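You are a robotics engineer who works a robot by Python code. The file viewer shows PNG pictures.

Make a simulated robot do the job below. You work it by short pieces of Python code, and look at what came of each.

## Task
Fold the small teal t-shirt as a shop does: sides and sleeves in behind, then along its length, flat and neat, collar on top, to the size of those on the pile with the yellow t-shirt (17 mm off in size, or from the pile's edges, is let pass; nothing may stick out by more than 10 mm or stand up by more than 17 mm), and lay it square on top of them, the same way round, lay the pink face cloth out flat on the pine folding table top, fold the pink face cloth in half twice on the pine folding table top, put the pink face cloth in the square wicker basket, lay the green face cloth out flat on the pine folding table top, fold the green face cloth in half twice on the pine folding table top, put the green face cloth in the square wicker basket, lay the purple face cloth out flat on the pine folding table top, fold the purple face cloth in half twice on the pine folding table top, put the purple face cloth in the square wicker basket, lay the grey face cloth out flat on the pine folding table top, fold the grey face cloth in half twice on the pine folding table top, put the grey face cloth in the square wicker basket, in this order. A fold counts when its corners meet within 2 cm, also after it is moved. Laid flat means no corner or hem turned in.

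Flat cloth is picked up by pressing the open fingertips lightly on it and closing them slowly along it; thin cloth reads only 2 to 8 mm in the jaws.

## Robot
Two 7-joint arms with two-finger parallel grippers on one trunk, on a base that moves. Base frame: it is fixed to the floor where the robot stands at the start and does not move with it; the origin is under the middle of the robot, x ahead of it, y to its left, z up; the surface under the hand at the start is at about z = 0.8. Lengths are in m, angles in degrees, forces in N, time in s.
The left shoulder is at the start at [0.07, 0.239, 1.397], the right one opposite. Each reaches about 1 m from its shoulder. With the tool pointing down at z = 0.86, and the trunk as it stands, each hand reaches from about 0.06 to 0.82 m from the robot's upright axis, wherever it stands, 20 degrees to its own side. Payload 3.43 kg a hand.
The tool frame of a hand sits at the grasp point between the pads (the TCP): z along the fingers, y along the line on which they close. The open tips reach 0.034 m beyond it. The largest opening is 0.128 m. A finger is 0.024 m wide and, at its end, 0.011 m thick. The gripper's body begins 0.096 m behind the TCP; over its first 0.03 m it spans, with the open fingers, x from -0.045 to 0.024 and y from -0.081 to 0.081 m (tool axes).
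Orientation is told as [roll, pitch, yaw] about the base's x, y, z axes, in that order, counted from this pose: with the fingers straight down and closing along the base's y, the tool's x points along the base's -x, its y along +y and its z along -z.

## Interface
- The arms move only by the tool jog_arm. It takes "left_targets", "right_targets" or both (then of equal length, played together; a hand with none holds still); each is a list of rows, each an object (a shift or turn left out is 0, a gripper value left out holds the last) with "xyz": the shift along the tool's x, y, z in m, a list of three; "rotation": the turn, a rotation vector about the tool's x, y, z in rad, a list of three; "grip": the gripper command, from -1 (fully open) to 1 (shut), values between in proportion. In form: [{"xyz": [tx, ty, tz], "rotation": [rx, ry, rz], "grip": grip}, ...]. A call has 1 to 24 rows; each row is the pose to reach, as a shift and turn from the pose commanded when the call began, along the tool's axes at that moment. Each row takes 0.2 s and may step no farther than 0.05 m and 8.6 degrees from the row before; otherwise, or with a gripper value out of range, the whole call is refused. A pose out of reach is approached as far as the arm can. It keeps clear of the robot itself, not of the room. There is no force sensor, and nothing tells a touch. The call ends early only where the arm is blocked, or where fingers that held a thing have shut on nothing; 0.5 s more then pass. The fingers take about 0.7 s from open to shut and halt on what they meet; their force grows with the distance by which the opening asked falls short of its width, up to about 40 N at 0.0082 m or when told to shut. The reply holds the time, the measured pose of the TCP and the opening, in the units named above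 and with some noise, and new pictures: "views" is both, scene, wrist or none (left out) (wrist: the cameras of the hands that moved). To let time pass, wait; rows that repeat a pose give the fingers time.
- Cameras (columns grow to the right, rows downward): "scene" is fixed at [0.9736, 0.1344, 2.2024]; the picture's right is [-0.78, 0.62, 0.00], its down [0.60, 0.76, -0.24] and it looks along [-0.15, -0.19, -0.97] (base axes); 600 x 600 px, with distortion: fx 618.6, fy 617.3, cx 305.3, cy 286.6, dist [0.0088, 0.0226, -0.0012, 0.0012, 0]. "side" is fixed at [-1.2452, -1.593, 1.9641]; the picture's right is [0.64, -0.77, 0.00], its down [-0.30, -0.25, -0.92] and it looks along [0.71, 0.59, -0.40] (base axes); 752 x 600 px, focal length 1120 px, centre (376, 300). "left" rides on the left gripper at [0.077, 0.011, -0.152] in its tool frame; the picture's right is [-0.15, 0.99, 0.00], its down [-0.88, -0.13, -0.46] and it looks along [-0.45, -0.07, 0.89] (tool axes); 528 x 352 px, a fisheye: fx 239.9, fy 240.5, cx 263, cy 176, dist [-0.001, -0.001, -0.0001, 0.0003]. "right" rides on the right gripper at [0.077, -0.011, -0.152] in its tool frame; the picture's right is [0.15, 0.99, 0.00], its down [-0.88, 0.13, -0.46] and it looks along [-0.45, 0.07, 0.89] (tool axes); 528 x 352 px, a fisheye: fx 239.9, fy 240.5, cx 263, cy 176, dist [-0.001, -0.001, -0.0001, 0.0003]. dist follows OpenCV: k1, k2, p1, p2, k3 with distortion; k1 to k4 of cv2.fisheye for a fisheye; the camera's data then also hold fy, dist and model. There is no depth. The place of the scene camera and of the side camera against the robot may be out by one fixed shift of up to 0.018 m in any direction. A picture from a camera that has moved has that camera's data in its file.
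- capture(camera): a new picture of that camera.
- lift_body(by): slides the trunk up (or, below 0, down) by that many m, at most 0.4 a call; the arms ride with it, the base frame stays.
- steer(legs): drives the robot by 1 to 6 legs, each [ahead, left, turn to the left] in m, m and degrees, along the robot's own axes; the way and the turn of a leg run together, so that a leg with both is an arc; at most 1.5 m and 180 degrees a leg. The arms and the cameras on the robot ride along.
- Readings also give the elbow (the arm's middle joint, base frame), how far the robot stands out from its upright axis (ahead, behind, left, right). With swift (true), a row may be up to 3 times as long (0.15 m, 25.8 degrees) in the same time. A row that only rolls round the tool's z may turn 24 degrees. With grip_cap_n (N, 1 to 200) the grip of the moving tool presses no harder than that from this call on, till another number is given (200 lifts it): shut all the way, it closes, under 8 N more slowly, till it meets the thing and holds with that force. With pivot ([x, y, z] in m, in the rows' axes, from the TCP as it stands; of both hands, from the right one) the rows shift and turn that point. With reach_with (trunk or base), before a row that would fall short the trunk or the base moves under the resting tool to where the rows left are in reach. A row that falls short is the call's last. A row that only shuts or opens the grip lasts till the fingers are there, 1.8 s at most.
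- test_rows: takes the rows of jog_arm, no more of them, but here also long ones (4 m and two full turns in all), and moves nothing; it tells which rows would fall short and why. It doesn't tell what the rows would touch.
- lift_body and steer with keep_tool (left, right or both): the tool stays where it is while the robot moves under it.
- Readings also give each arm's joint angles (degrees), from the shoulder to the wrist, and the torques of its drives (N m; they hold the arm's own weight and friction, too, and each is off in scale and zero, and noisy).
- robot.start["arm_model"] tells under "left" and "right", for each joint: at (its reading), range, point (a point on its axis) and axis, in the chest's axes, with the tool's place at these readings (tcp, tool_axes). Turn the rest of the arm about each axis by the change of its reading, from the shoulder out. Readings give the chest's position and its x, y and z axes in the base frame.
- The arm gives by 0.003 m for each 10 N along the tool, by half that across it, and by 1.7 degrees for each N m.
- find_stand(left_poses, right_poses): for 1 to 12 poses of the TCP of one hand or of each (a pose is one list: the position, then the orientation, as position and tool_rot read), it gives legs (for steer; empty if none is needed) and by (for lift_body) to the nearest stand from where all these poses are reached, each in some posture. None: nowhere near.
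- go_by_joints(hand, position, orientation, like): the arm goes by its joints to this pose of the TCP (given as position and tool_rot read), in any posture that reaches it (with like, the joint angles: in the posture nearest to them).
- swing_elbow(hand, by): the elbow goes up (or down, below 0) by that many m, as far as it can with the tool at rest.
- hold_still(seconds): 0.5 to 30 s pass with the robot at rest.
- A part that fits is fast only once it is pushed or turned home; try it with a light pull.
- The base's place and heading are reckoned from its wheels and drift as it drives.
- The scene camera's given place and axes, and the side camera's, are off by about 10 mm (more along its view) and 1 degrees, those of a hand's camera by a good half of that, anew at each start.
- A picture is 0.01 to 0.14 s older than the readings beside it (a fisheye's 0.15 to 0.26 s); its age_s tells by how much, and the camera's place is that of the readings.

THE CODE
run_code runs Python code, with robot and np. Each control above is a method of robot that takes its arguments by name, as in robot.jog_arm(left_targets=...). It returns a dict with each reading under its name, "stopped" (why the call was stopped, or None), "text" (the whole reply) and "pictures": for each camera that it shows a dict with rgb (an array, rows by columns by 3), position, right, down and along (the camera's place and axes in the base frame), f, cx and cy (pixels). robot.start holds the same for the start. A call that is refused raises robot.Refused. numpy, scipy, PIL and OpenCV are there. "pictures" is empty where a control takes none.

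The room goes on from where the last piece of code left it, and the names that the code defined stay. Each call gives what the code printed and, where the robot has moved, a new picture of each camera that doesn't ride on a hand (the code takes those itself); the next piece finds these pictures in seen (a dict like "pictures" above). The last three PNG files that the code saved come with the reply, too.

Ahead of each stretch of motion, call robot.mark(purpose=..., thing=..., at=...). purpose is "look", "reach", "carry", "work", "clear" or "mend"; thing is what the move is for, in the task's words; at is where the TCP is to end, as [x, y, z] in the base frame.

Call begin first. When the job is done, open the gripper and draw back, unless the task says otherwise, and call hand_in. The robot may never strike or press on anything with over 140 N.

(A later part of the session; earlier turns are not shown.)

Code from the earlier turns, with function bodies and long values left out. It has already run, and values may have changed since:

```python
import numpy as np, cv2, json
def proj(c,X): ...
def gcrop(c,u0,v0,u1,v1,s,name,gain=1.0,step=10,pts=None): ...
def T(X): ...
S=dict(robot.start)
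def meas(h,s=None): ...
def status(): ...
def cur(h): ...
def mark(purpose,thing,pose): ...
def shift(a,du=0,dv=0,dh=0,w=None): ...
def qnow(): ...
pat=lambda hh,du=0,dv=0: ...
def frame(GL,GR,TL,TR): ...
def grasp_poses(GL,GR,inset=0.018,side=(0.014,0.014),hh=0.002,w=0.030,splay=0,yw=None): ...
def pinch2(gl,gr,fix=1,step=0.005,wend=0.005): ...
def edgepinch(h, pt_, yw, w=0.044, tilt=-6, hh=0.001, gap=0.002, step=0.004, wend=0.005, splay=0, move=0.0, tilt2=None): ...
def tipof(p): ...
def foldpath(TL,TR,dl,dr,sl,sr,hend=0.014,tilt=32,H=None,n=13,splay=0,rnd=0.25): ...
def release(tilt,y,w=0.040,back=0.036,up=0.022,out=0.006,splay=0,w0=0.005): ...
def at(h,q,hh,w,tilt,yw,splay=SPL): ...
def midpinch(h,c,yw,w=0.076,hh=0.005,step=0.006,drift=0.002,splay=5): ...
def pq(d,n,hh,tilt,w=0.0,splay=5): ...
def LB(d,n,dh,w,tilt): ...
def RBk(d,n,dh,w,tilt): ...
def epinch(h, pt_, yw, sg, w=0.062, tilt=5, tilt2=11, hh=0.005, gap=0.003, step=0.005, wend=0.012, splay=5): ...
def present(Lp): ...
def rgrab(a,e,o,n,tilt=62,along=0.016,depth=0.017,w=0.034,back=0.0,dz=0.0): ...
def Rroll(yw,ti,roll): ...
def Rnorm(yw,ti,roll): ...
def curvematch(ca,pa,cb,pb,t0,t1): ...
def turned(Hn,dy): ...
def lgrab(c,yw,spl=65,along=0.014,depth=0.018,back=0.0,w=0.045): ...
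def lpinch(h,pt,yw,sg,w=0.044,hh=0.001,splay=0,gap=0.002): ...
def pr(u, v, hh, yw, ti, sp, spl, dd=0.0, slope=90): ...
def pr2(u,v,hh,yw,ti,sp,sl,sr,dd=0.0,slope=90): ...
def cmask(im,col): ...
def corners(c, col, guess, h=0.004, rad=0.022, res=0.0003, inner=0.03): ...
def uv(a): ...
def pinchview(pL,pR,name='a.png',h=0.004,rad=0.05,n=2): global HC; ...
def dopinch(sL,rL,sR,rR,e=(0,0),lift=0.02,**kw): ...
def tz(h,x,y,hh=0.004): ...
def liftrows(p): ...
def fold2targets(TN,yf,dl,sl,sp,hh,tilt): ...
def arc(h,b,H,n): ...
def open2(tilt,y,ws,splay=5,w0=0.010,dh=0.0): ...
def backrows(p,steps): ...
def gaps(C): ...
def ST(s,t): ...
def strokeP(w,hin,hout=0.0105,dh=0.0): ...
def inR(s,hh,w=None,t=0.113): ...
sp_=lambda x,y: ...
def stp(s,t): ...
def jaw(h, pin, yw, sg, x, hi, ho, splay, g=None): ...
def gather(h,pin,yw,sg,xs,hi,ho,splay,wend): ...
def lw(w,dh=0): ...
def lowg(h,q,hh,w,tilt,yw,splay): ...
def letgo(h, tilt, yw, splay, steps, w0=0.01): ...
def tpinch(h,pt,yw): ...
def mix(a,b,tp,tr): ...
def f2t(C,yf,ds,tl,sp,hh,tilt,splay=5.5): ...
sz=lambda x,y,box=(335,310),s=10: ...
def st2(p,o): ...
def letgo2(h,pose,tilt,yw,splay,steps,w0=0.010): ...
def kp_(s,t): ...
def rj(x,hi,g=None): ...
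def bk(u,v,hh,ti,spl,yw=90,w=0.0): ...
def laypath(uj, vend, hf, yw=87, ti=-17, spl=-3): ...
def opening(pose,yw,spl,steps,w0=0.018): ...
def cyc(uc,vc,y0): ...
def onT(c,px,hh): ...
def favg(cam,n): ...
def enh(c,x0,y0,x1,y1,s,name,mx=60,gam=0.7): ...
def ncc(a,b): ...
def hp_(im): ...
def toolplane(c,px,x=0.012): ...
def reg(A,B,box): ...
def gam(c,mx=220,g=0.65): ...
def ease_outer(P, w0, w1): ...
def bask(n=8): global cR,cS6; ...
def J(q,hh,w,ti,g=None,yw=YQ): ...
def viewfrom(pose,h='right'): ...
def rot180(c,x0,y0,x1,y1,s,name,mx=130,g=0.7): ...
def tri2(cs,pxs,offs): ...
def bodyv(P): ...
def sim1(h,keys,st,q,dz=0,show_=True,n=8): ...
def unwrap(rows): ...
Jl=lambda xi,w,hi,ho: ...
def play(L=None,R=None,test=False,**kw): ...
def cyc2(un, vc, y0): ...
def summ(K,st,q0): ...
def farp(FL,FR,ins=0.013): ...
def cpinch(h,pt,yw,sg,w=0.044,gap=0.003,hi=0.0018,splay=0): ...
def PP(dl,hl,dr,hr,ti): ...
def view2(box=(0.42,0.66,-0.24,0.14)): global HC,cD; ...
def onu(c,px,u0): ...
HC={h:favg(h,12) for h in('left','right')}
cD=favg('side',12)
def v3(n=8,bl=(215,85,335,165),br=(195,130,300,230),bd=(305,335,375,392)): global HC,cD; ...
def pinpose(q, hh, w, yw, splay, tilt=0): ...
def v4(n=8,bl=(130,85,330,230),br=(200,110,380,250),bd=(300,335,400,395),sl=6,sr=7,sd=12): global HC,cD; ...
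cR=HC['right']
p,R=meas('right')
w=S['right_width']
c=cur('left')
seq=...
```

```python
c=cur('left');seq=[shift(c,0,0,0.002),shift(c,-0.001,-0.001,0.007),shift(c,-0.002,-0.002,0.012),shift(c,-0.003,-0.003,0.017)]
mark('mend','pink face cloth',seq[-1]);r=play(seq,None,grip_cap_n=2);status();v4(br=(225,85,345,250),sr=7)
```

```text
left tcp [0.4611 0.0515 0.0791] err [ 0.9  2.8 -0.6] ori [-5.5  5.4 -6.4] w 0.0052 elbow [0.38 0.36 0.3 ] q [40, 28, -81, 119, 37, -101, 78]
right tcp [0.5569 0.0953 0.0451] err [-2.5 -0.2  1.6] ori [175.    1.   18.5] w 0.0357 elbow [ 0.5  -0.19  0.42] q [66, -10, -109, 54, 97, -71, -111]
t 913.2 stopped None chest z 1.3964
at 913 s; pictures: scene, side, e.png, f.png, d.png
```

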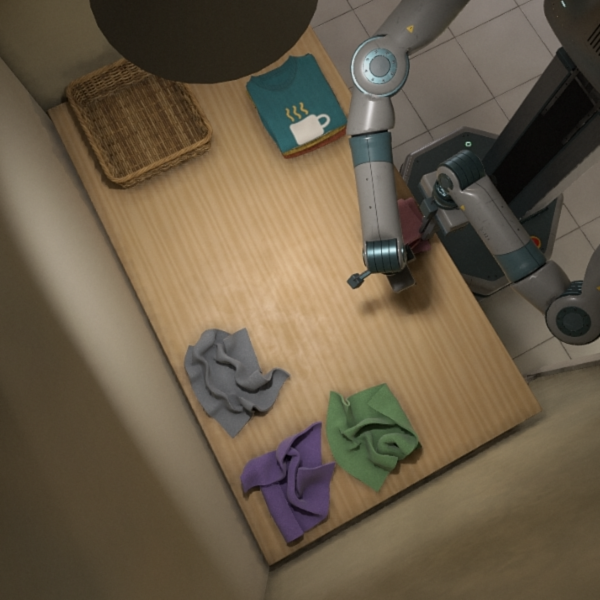

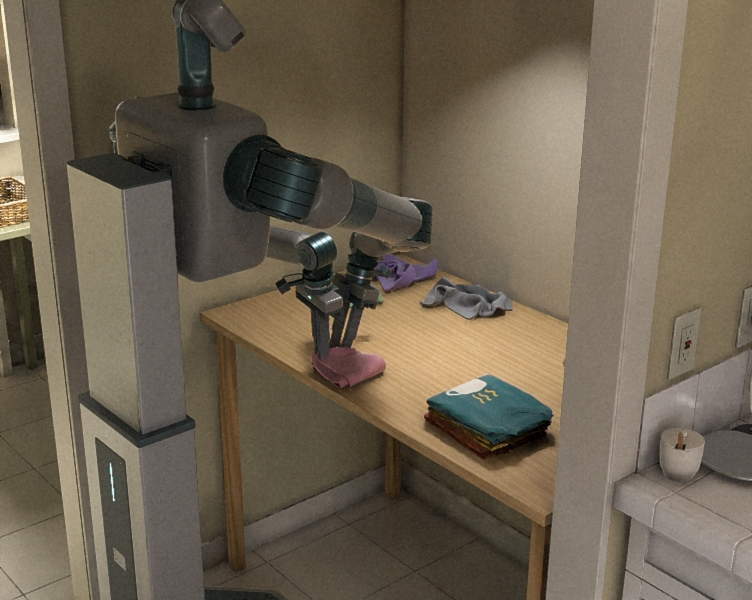

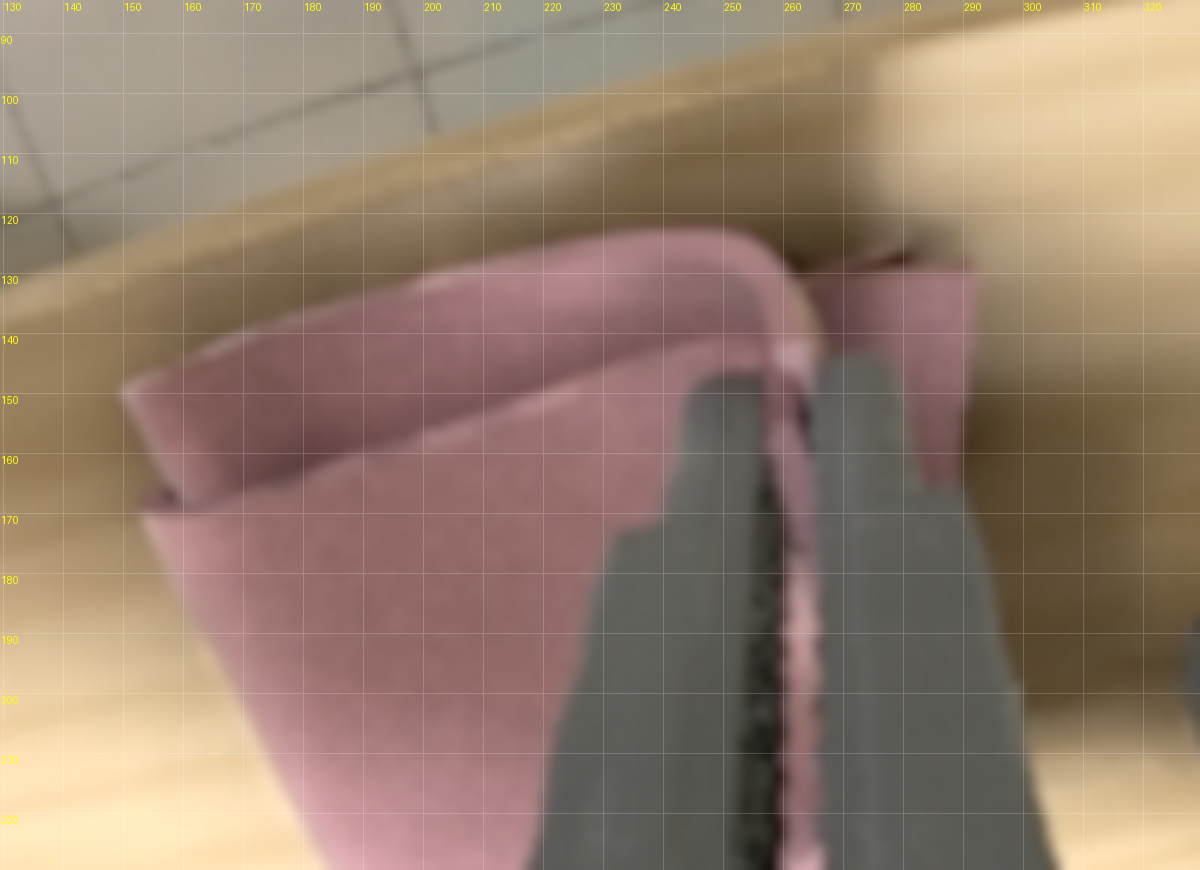

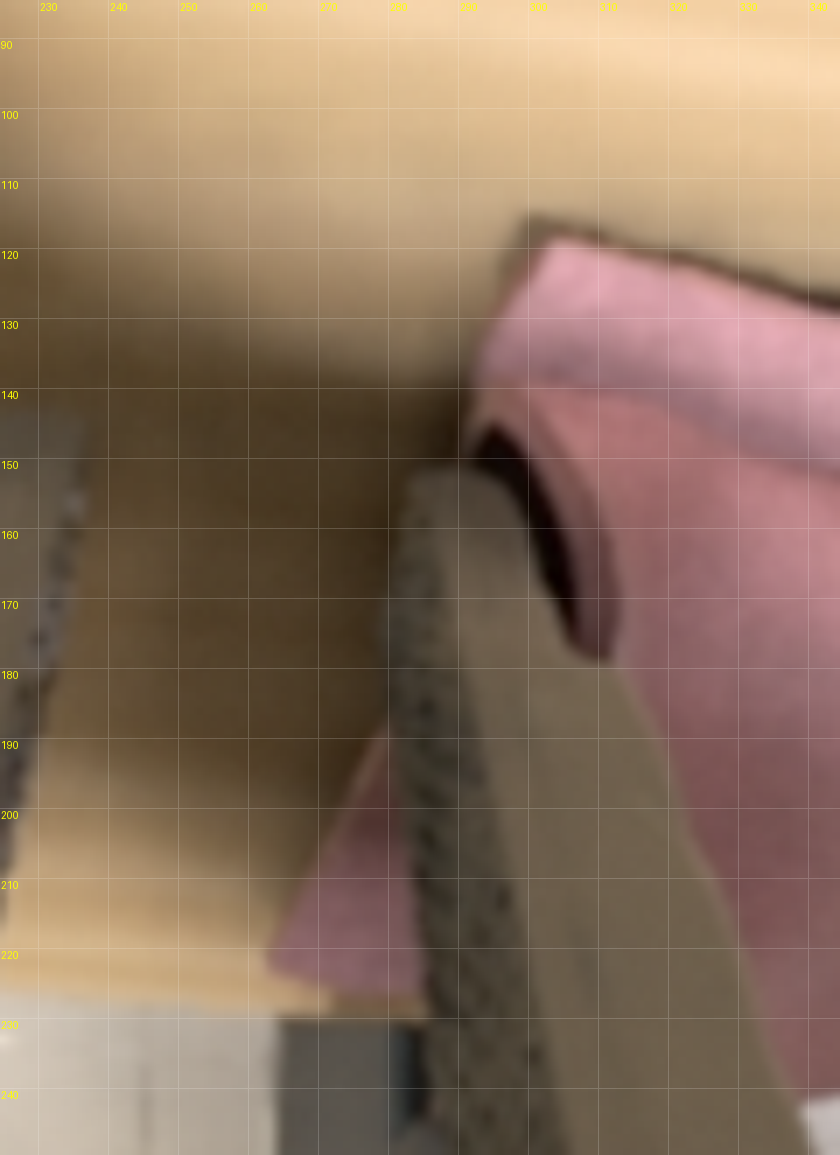

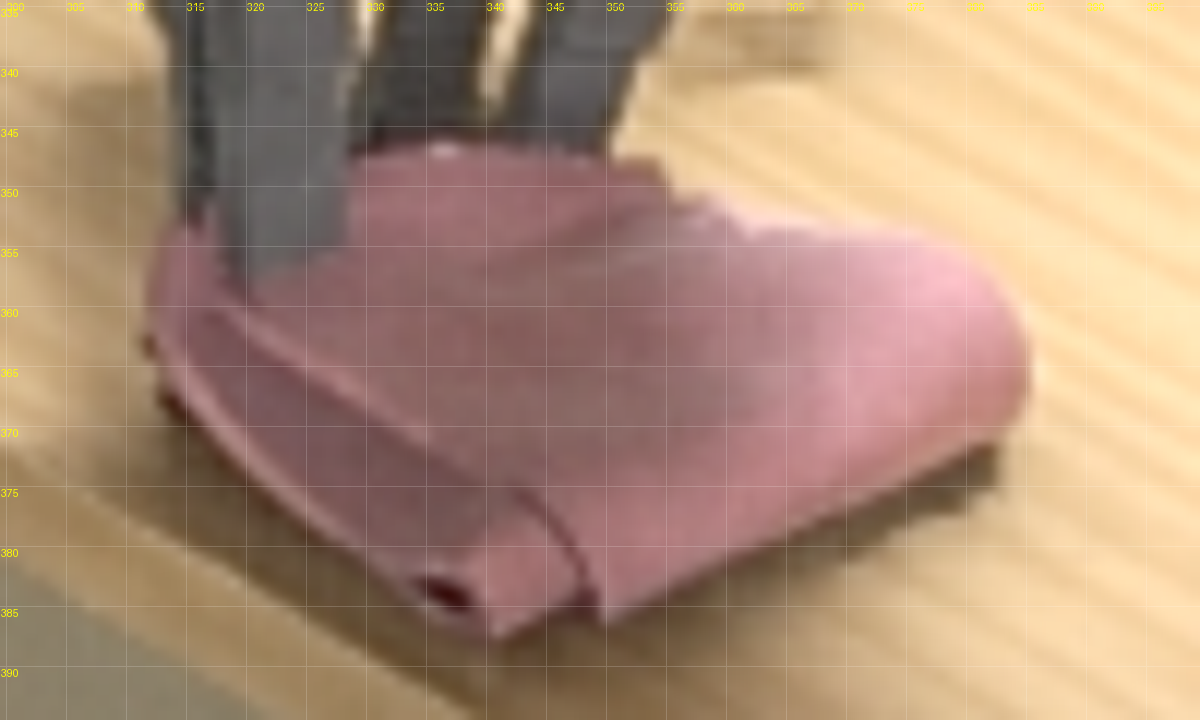

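```python
c=cur('left');d=cur('right')
sL=[shift(c,0.002,0,0),shift(c,0.003,0,0.002),shift(c,0.006,0.001,0.005),shift(c,0.013,0.003,0.007),shift(c,0.021,0.005,0.006),shift(c,0.027,0.006,0.002),shift(c,0.030,0.006,-0.003)]
sR=[shift(d,0,0.001,0.003),shift(d,0.003,0.006,0.016),shift(d,0.012,0.010,0.034),shift(d,0.024,0.010,0.048),shift(d,0.034,0.006,0.056),shift(d,0.040,0.002,0.060),shift(d,0.042,0.0,0.061)]
mark('mend','pink face cloth',sL[-1]);r=play(sL,sR,grip_cap_n=9);status();v4(br=(240,85,420,235),sr=7)
```

```text
left tcp [0.4896 0.0567 0.0768] err [-0.5  1.9  0.1] ori [-5.5  5.3 -6. ] w 0.0049 elbow [0.38 0.36 0.31] q [41, 28, -79, 115, 39, -99, 75]
right tcp [0.6001 0.0944 0.1037] err [-1.3 -1.2 -0.8] ori [175.3   1.2  18.1] w 0.0354 elbow [ 0.52 -0.19  0.46] q [71, -9, -106, 53, 100, -75, -114]
t 915.2 stopped None chest z 1.3964
at 915 s; pictures: scene, side, e.png, f.png, d.png
```

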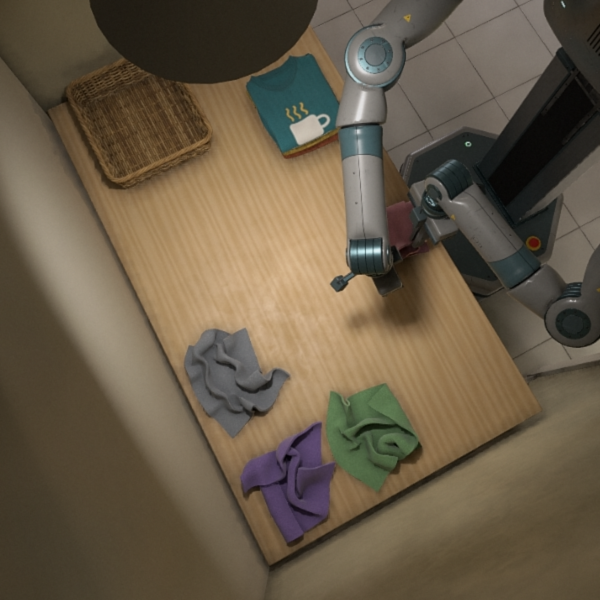

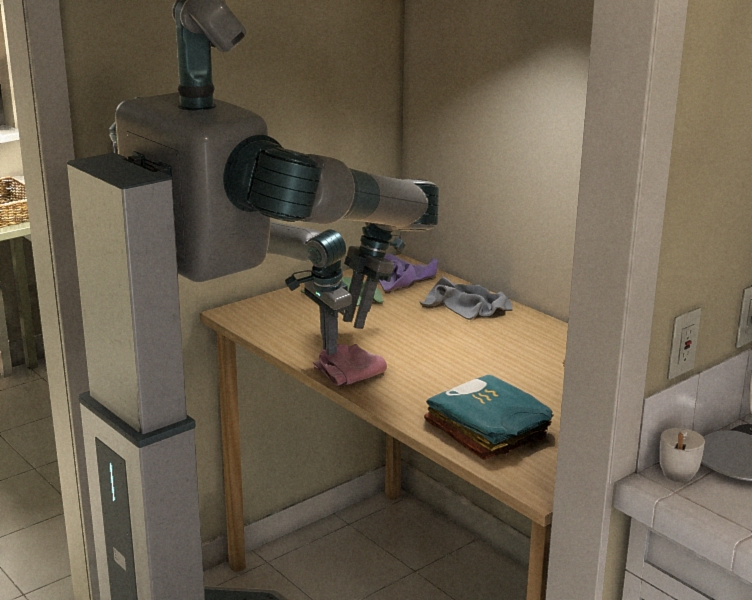

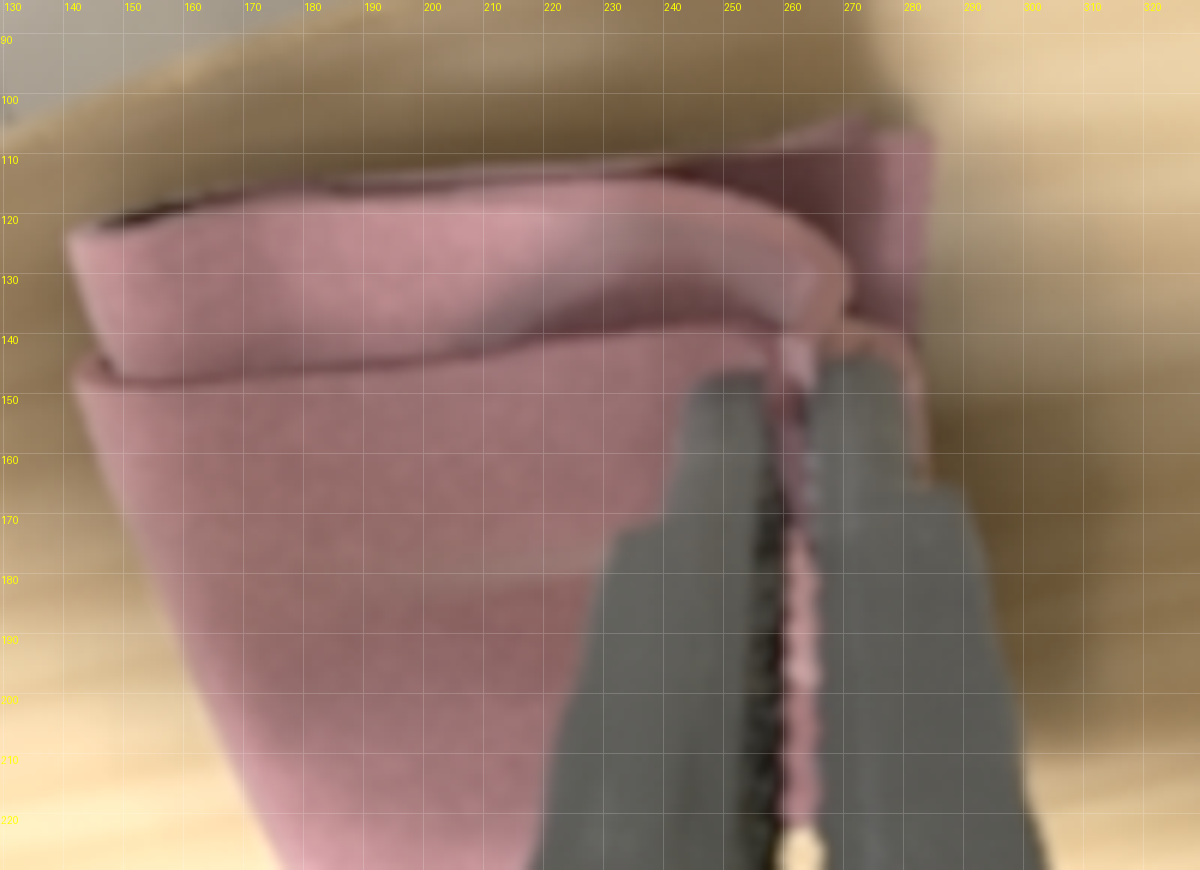

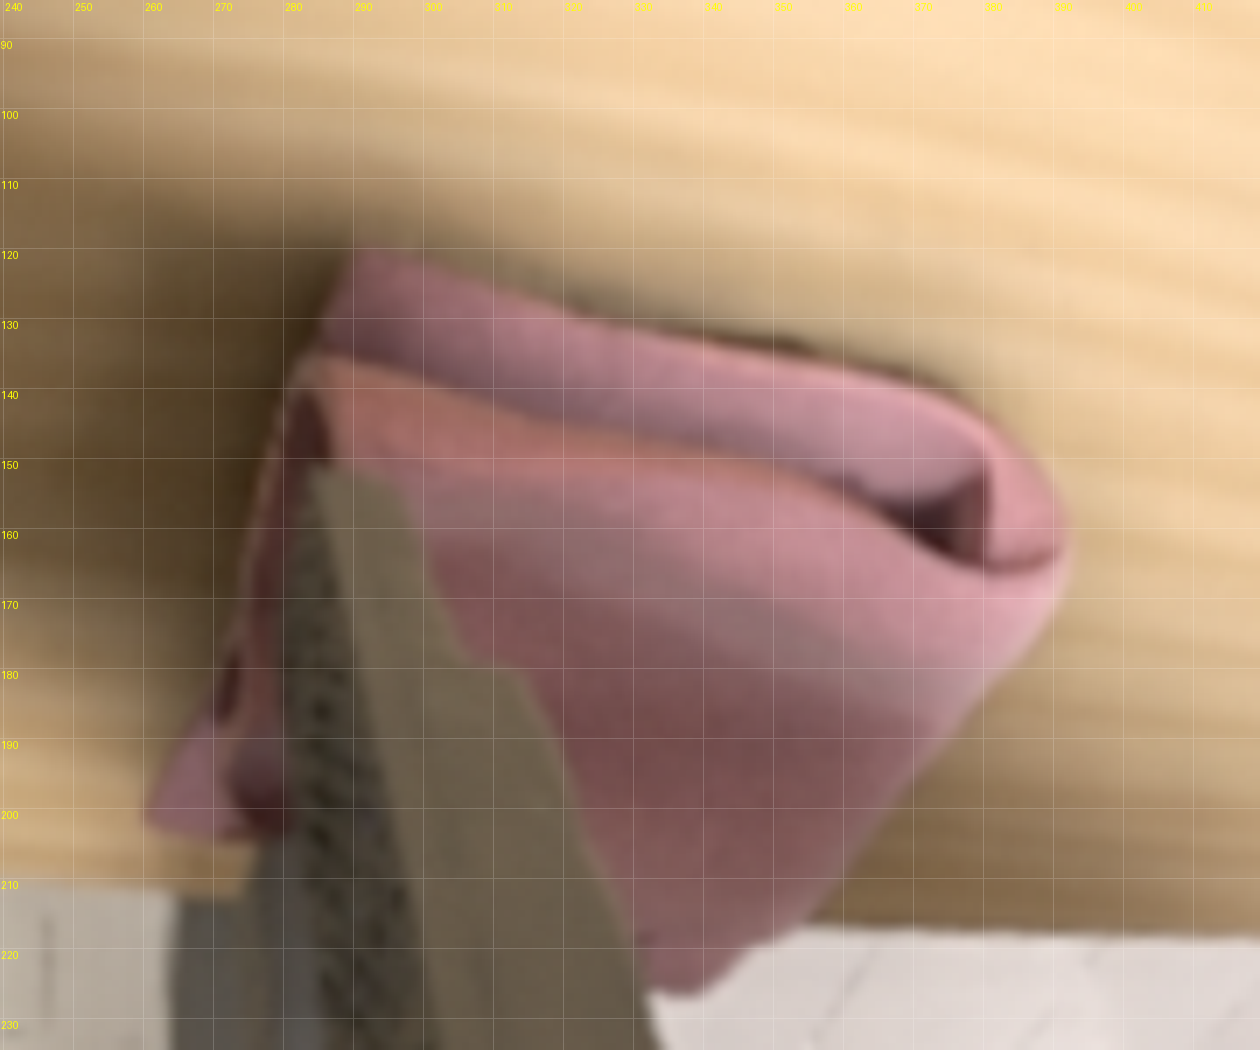

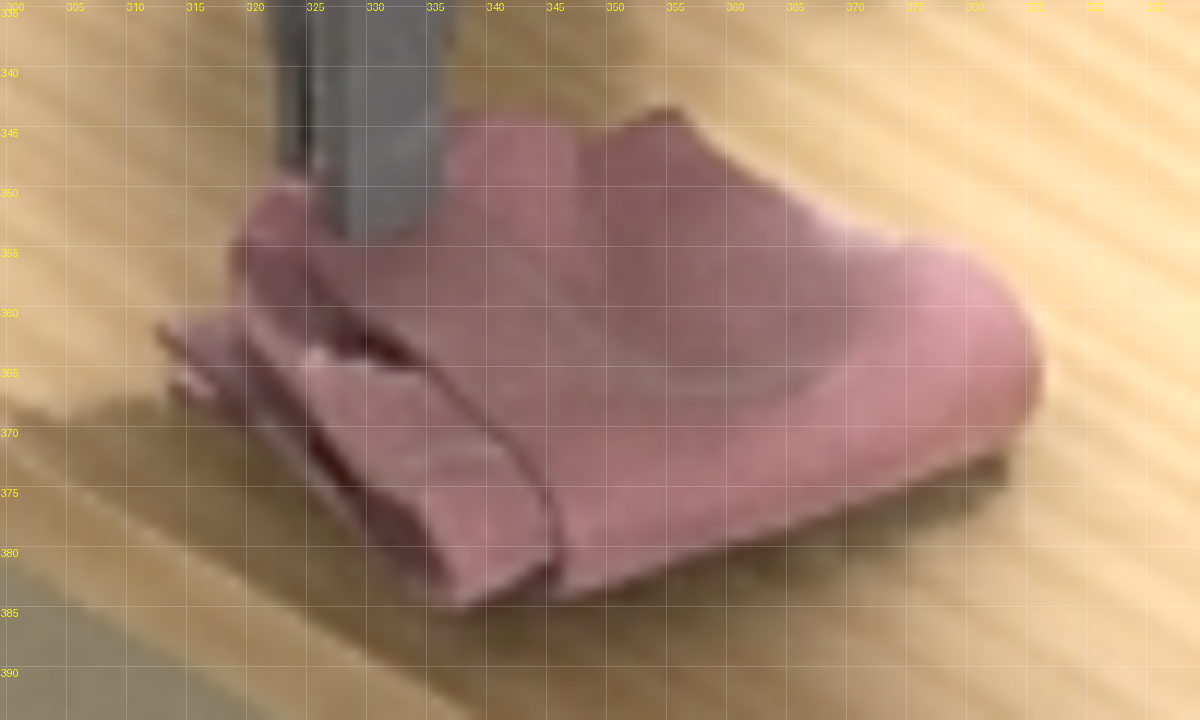

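```python
print('k2',tri2([HC['left'],cD],[(285,107),(312.6,361.5)],[(0,0),(0,0)]),'k1',tri2([HC['left'],cD],[(273.5,103.7),(313.7,366.7)],[(0,0),(0,0)]))
print('k2 R',tri2([HC['left'],HC['right']],[(285,107),(260,201)],[(0,0),(0,0)]))
print('inner loop',tri2([HC['left'],cD],[(140.5,124),(337.5,384.5)],[(0,0),(0,0)]),'outer',tri2([HC['left'],cD],[(141.5,147),(346.5,383)],[(0,0),(0,0)]))
print('L3 curl',tri2([HC['left'],cD],[(271,132),(319,354.5)],[(0,0),(0,0)]),tri2([HC['left'],cD],[(245,115),(320,360)],[(0,0),(0,0)]))
print('crease',tri2([HC['right'],cD],[(284,136),(355,344)],[(0,0),(0,0)]),onT(HC['right'],(290.5,120),0.01))
p,R=meas('left');w=S['left_width'];print(T(p+R@np.array([0.012,-w/2,0.034])).round(4))
gcrop(gam(HC['left'],170,0.7),235,95,300,175,14,'e.png',1.0,5)
```

```text
k2 (array([0.4666, 0.0896, 0.0129]), [0.0006, 0.0006]) k1 (array([0.4636, 0.0812, 0.0035]), [0.0004, 0.0004])
k2 R (array([0.4663, 0.0887, 0.0121]), [0.0013, 0.0013])
inner loop (array([ 0.4408, -0.0395,  0.0132]), [0.0007, 0.0007]) outer (array([ 0.4609, -0.0478,  0.0142]), [0.0017, 0.0017])
L3 curl (array([0.4748, 0.0719, 0.0359]), [0.0014, 0.0014]) (array([0.4598, 0.0538, 0.0319]), [0.002, 0.002])
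crease (array([0.5837, 0.0723, 0.0283]), [0.0023, 0.0023]) [0.59284755 0.06456633 0.01      ]
[0.4811 0.0586 0.0417]
at 915 s; pictures: e.png
```

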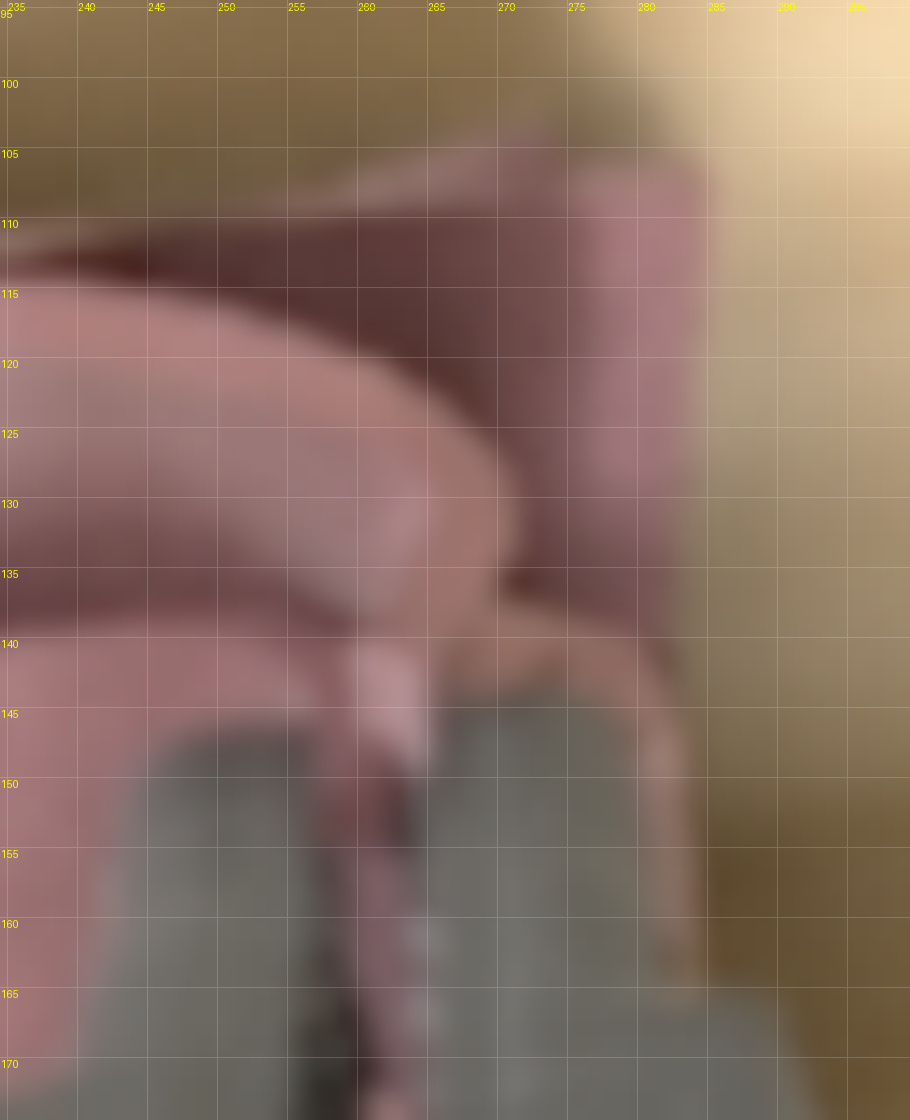

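```python
c=cur('left');e=shift(c,-0.005,0.001,-0.017)
sL=[shift(c,-0.002,0.001,-0.005),shift(c,-0.004,0.001,-0.012),e,shift(e,0,0.002,0,w=0.0145),shift(e,0,0.003,0,w=0.0145)]
mark('mend','pink face cloth',sL[-1]);r=play(sL,None,grip_cap_n=25);status();v4(bl=(215,90,315,185),sl=11,br=(240,100,400,235),sr=7)
```

```text
left tcp [0.4849 0.0607 0.0599] err [-0.2  2.   0.2] ori [-5.5  5.3 -6. ] w 0.0139 elbow [0.38 0.37 0.3 ] q [41, 29, -81, 114, 38, -97, 75]
right tcp [0.6    0.0946 0.1037] err [-1.4 -0.9 -0.8] ori [175.3   1.2  18.1] w 0.0354 elbow [ 0.52 -0.19  0.46] q [71, -9, -106, 53, 100, -75, -114]
t 916.6 stopped None chest z 1.3962
at 917 s; pictures: scene, side, e.png, f.png, d.png
```

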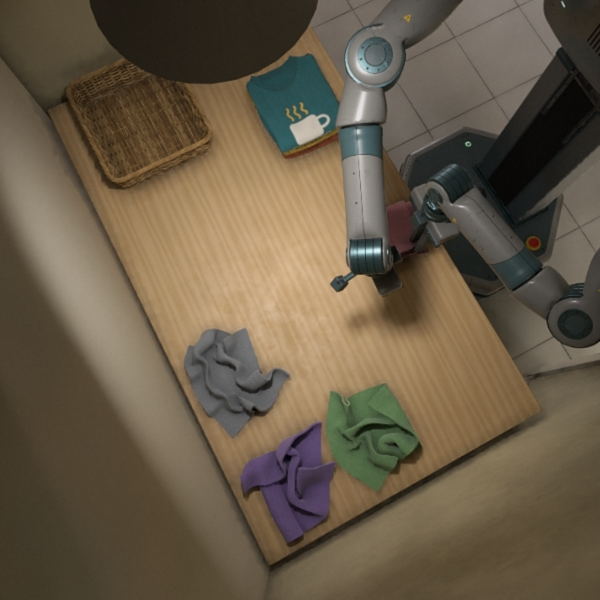

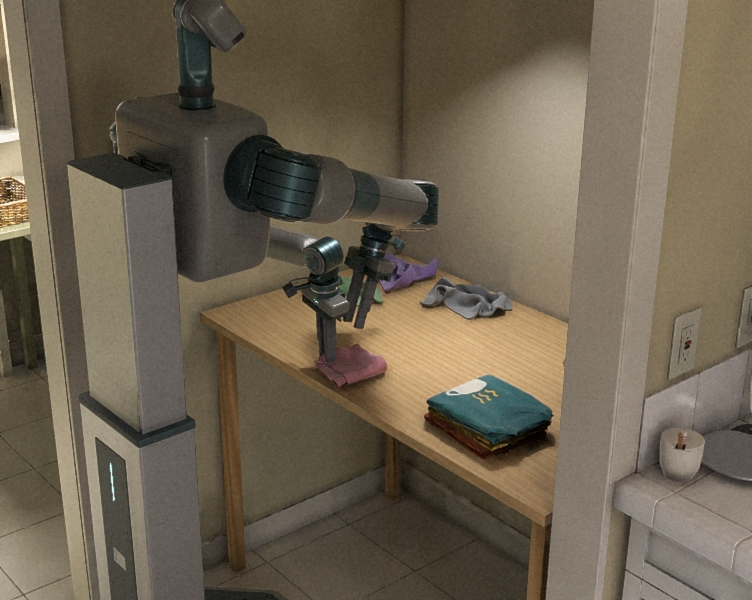

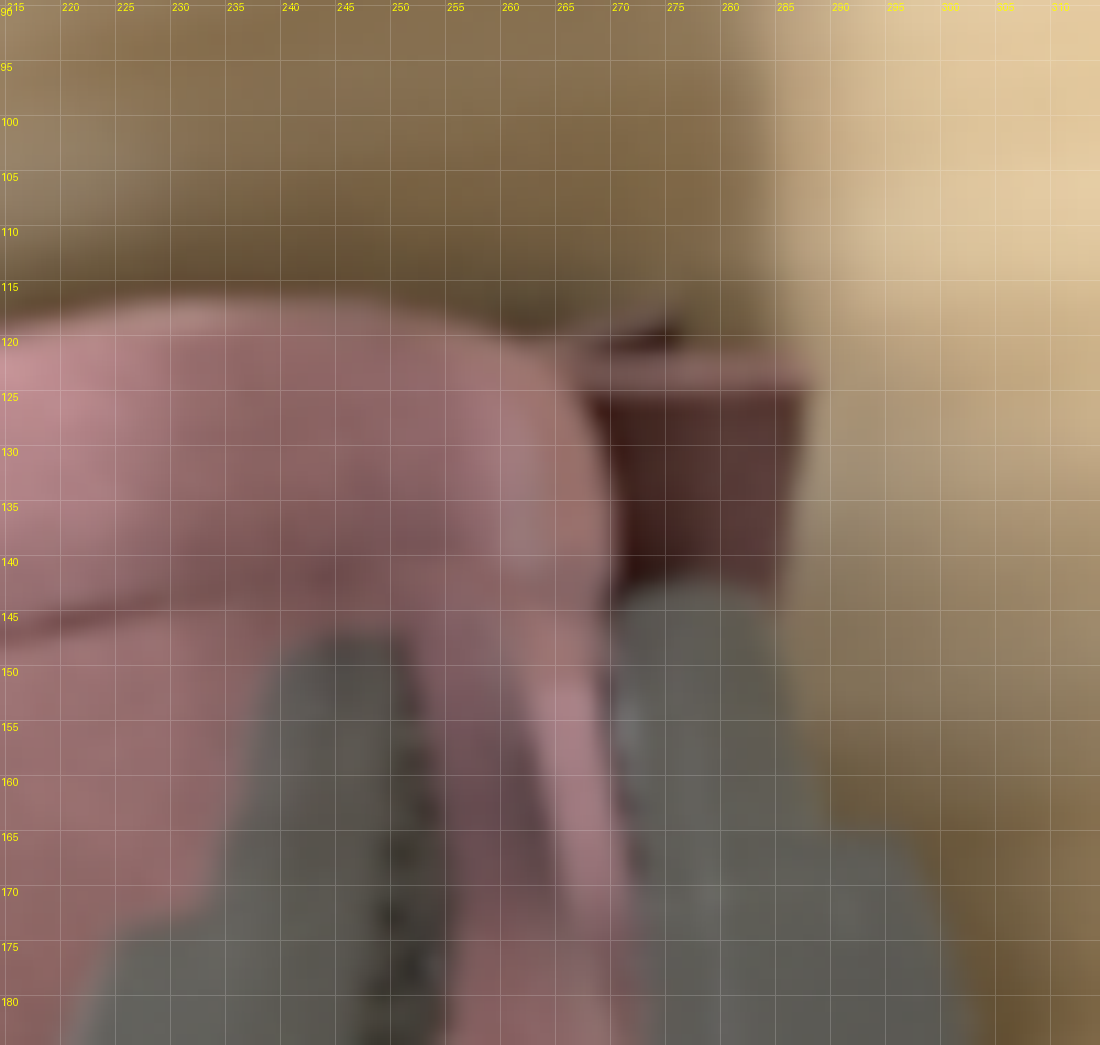

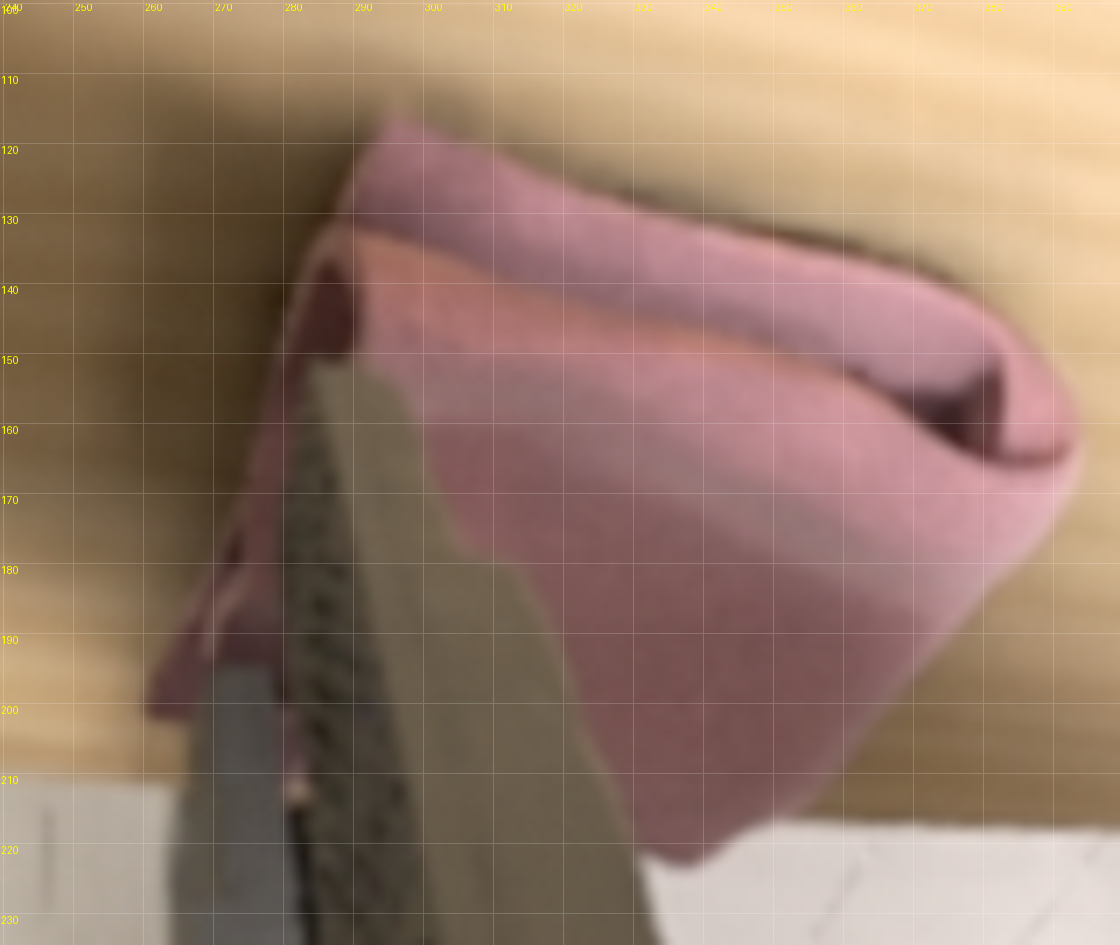

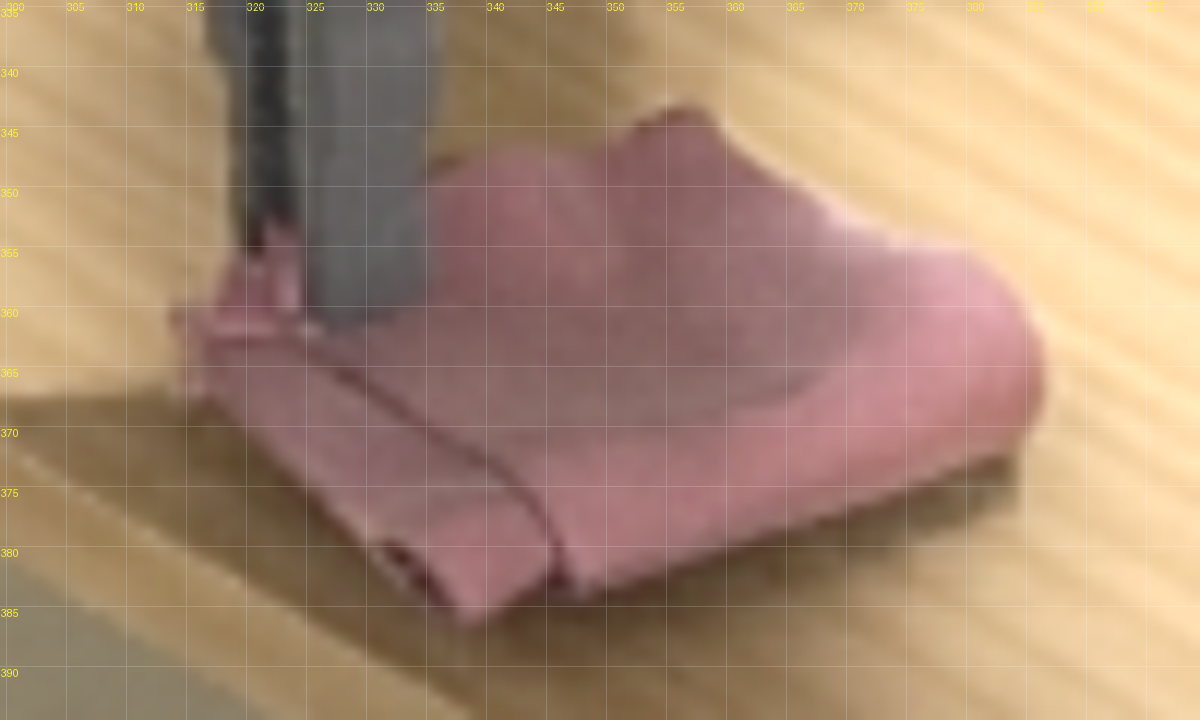

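```python
c=cur('left');sL=[shift(c,0.003,0.001,0.002),shift(c,0.008,0.001,0.004),shift(c,0.012,0.0,0.005)]
mark('mend','pink face cloth',sL[-1]);r=play(sL,None);status();v4(bl=(215,90,315,185),sl=11,br=(240,100,400,235),sr=7)
```

```text
left tcp [0.4967 0.0611 0.065 ] err [-0.5  2.3  0.3] ori [-5.6  5.2 -6. ] w 0.0139 elbow [0.38 0.36 0.31] q [42, 28, -80, 113, 38, -97, 74]
right tcp [0.5999 0.0946 0.1037] err [-1.5 -0.9 -0.8] ori [175.3   1.2  18.1] w 0.0354 elbow [ 0.52 -0.19  0.46] q [71, -9, -106, 53, 100, -75, -114]
t 917.9 stopped None chest z 1.3962
at 918 s; pictures: scene, side, e.png, f.png, d.png
```

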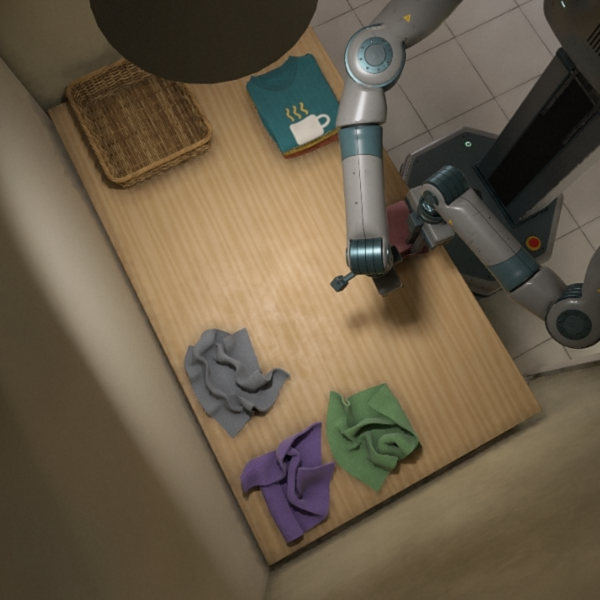

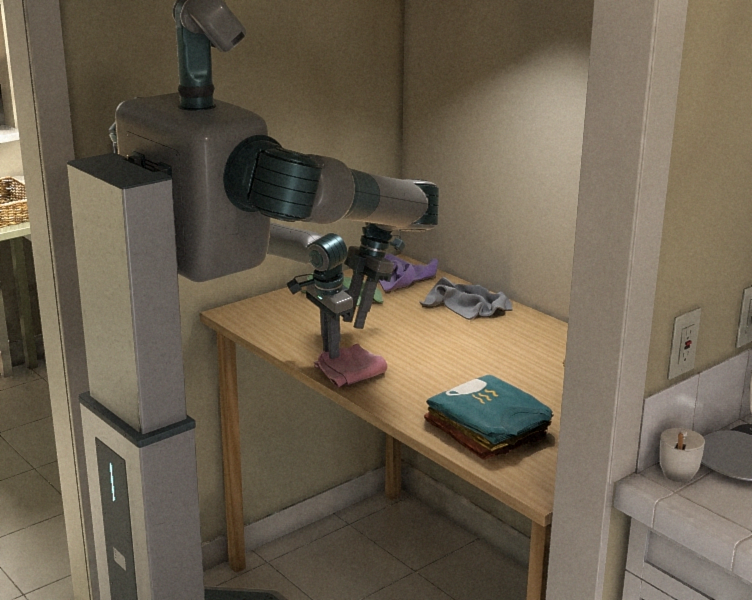

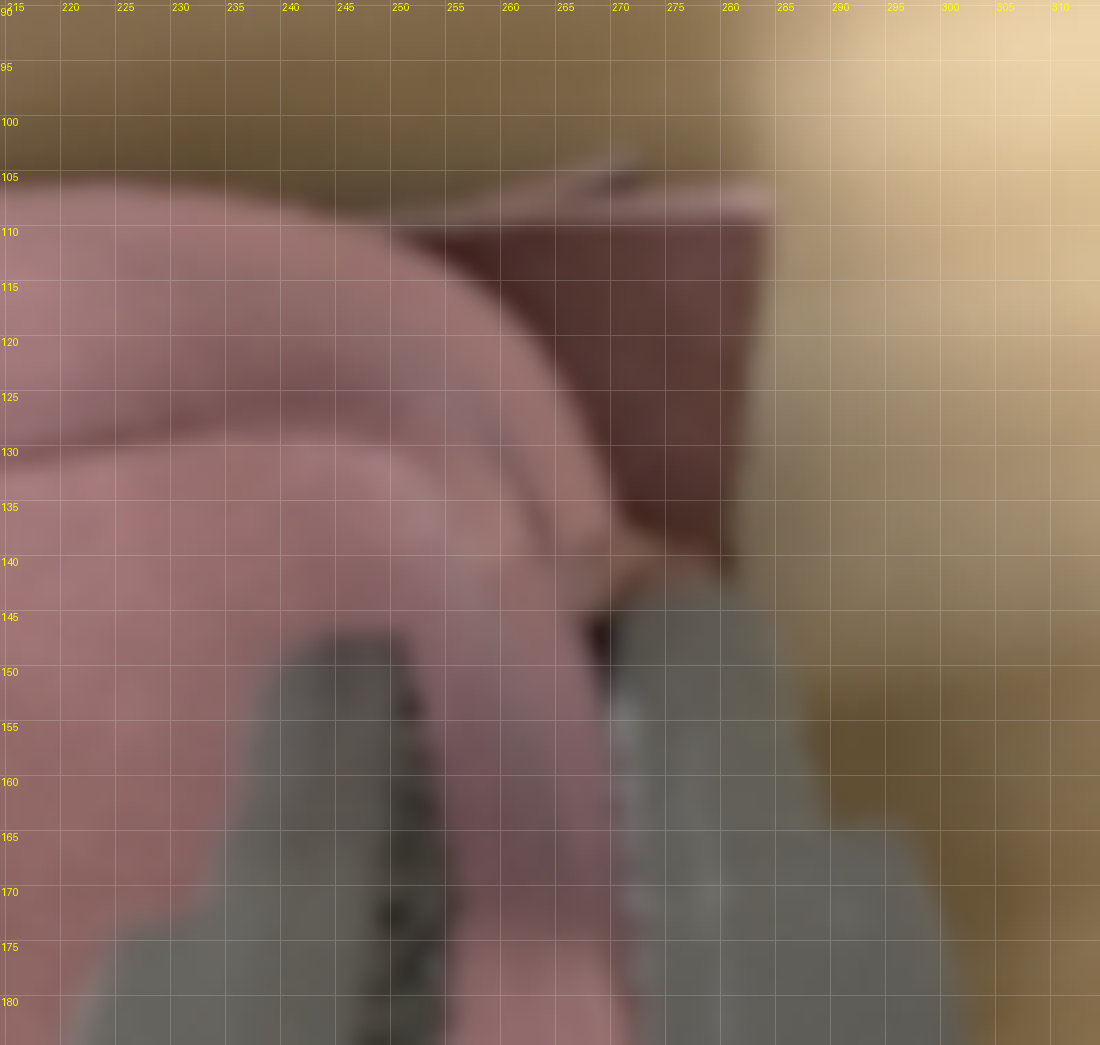

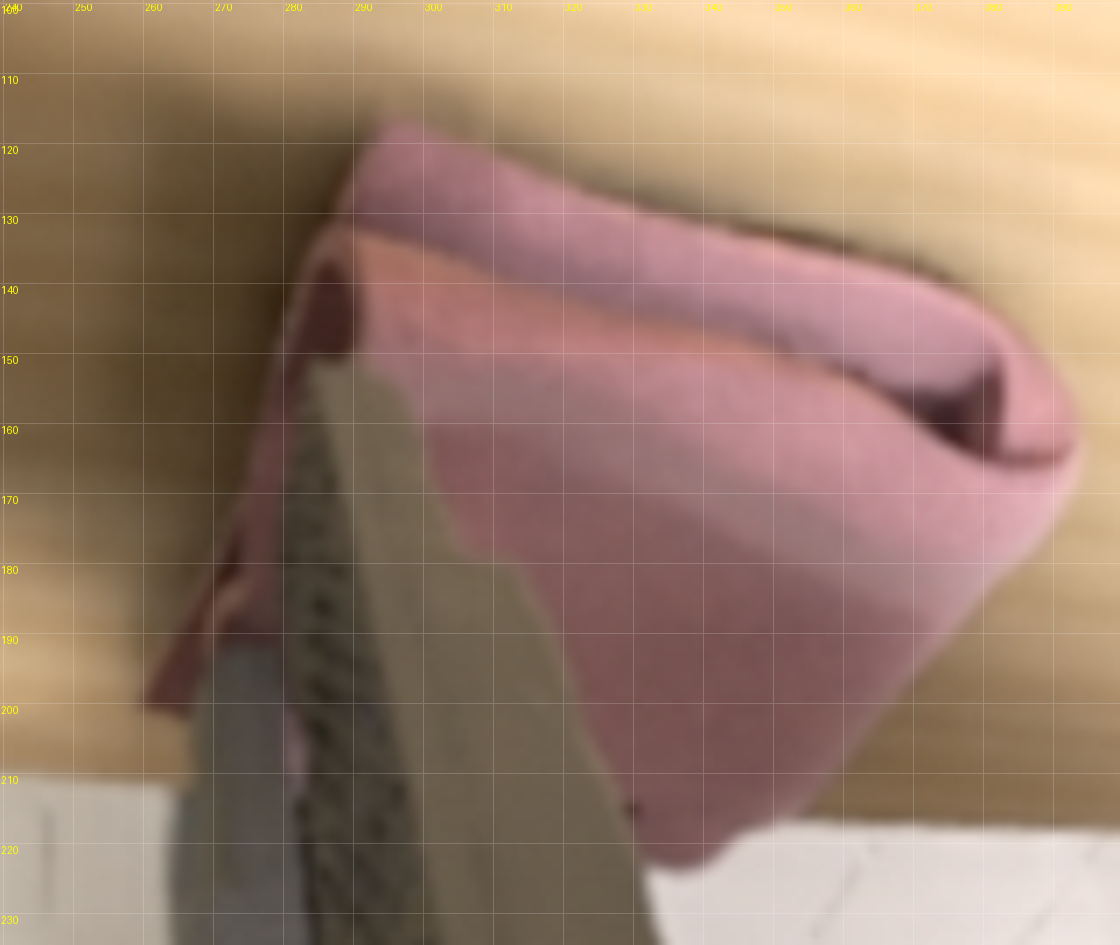

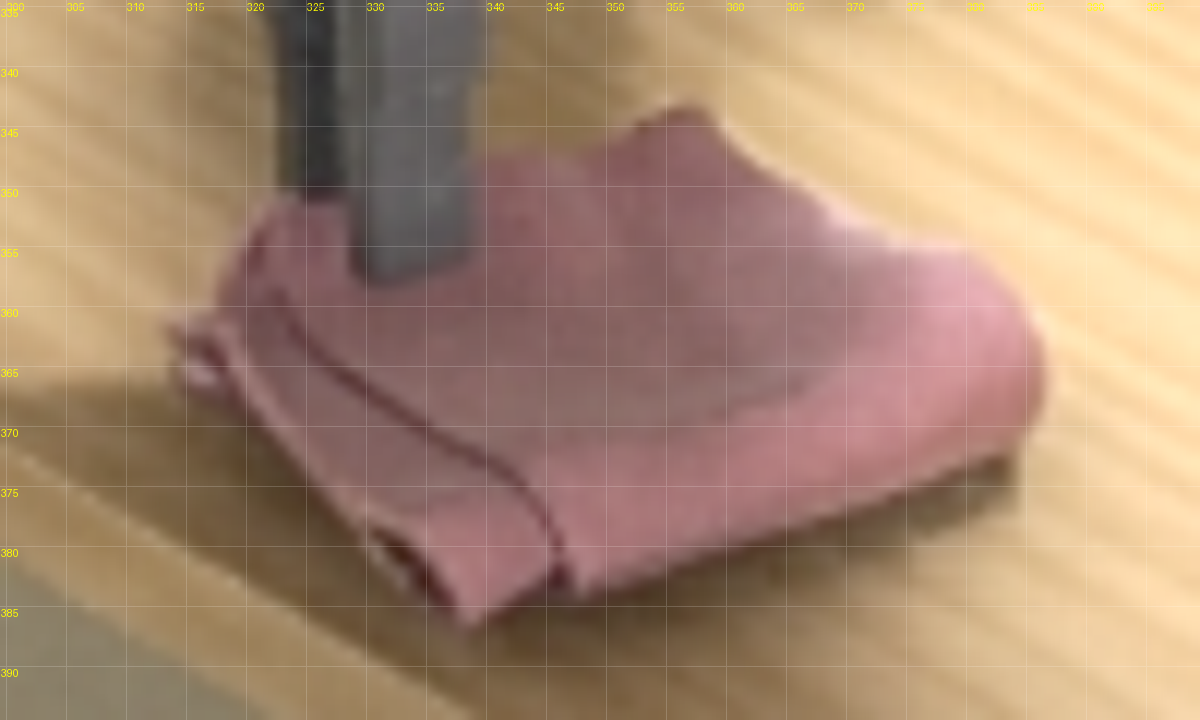

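```python
c=cur('left');sL=[shift(c,0,0.006,0.001,w=0.026),shift(c,0,0.012,0.003,w=0.040),shift(c,0,0.014,0.010,w=0.046),shift(c,-0.002,0.012,0.024,w=0.046),shift(c,-0.005,0.008,0.038,w=0.046)]
mark('clear','pink face cloth',sL[-1]);r=play(sL,None);status();v4(bl=(215,85,315,165),sl=11,br=(240,100,400,235),sr=7)
```

```text
left tcp [0.4919 0.0687 0.1025] err [-0.3  1.9 -0.2] ori [-5.5  5.3 -5.9] w 0.0461 elbow [0.39 0.37 0.32] q [43, 30, -78, 119, 41, -101, 75]
right tcp [0.5999 0.0943 0.1036] err [-1.5 -1.2 -0.9] ori [175.3   1.2  18.1] w 0.0354 elbow [ 0.52 -0.19  0.46] q [71, -9, -106, 53, 100, -75, -114]
t 919.3 stopped None chest z 1.3962
at 919 s; pictures: scene, side, e.png, f.png, d.png
```

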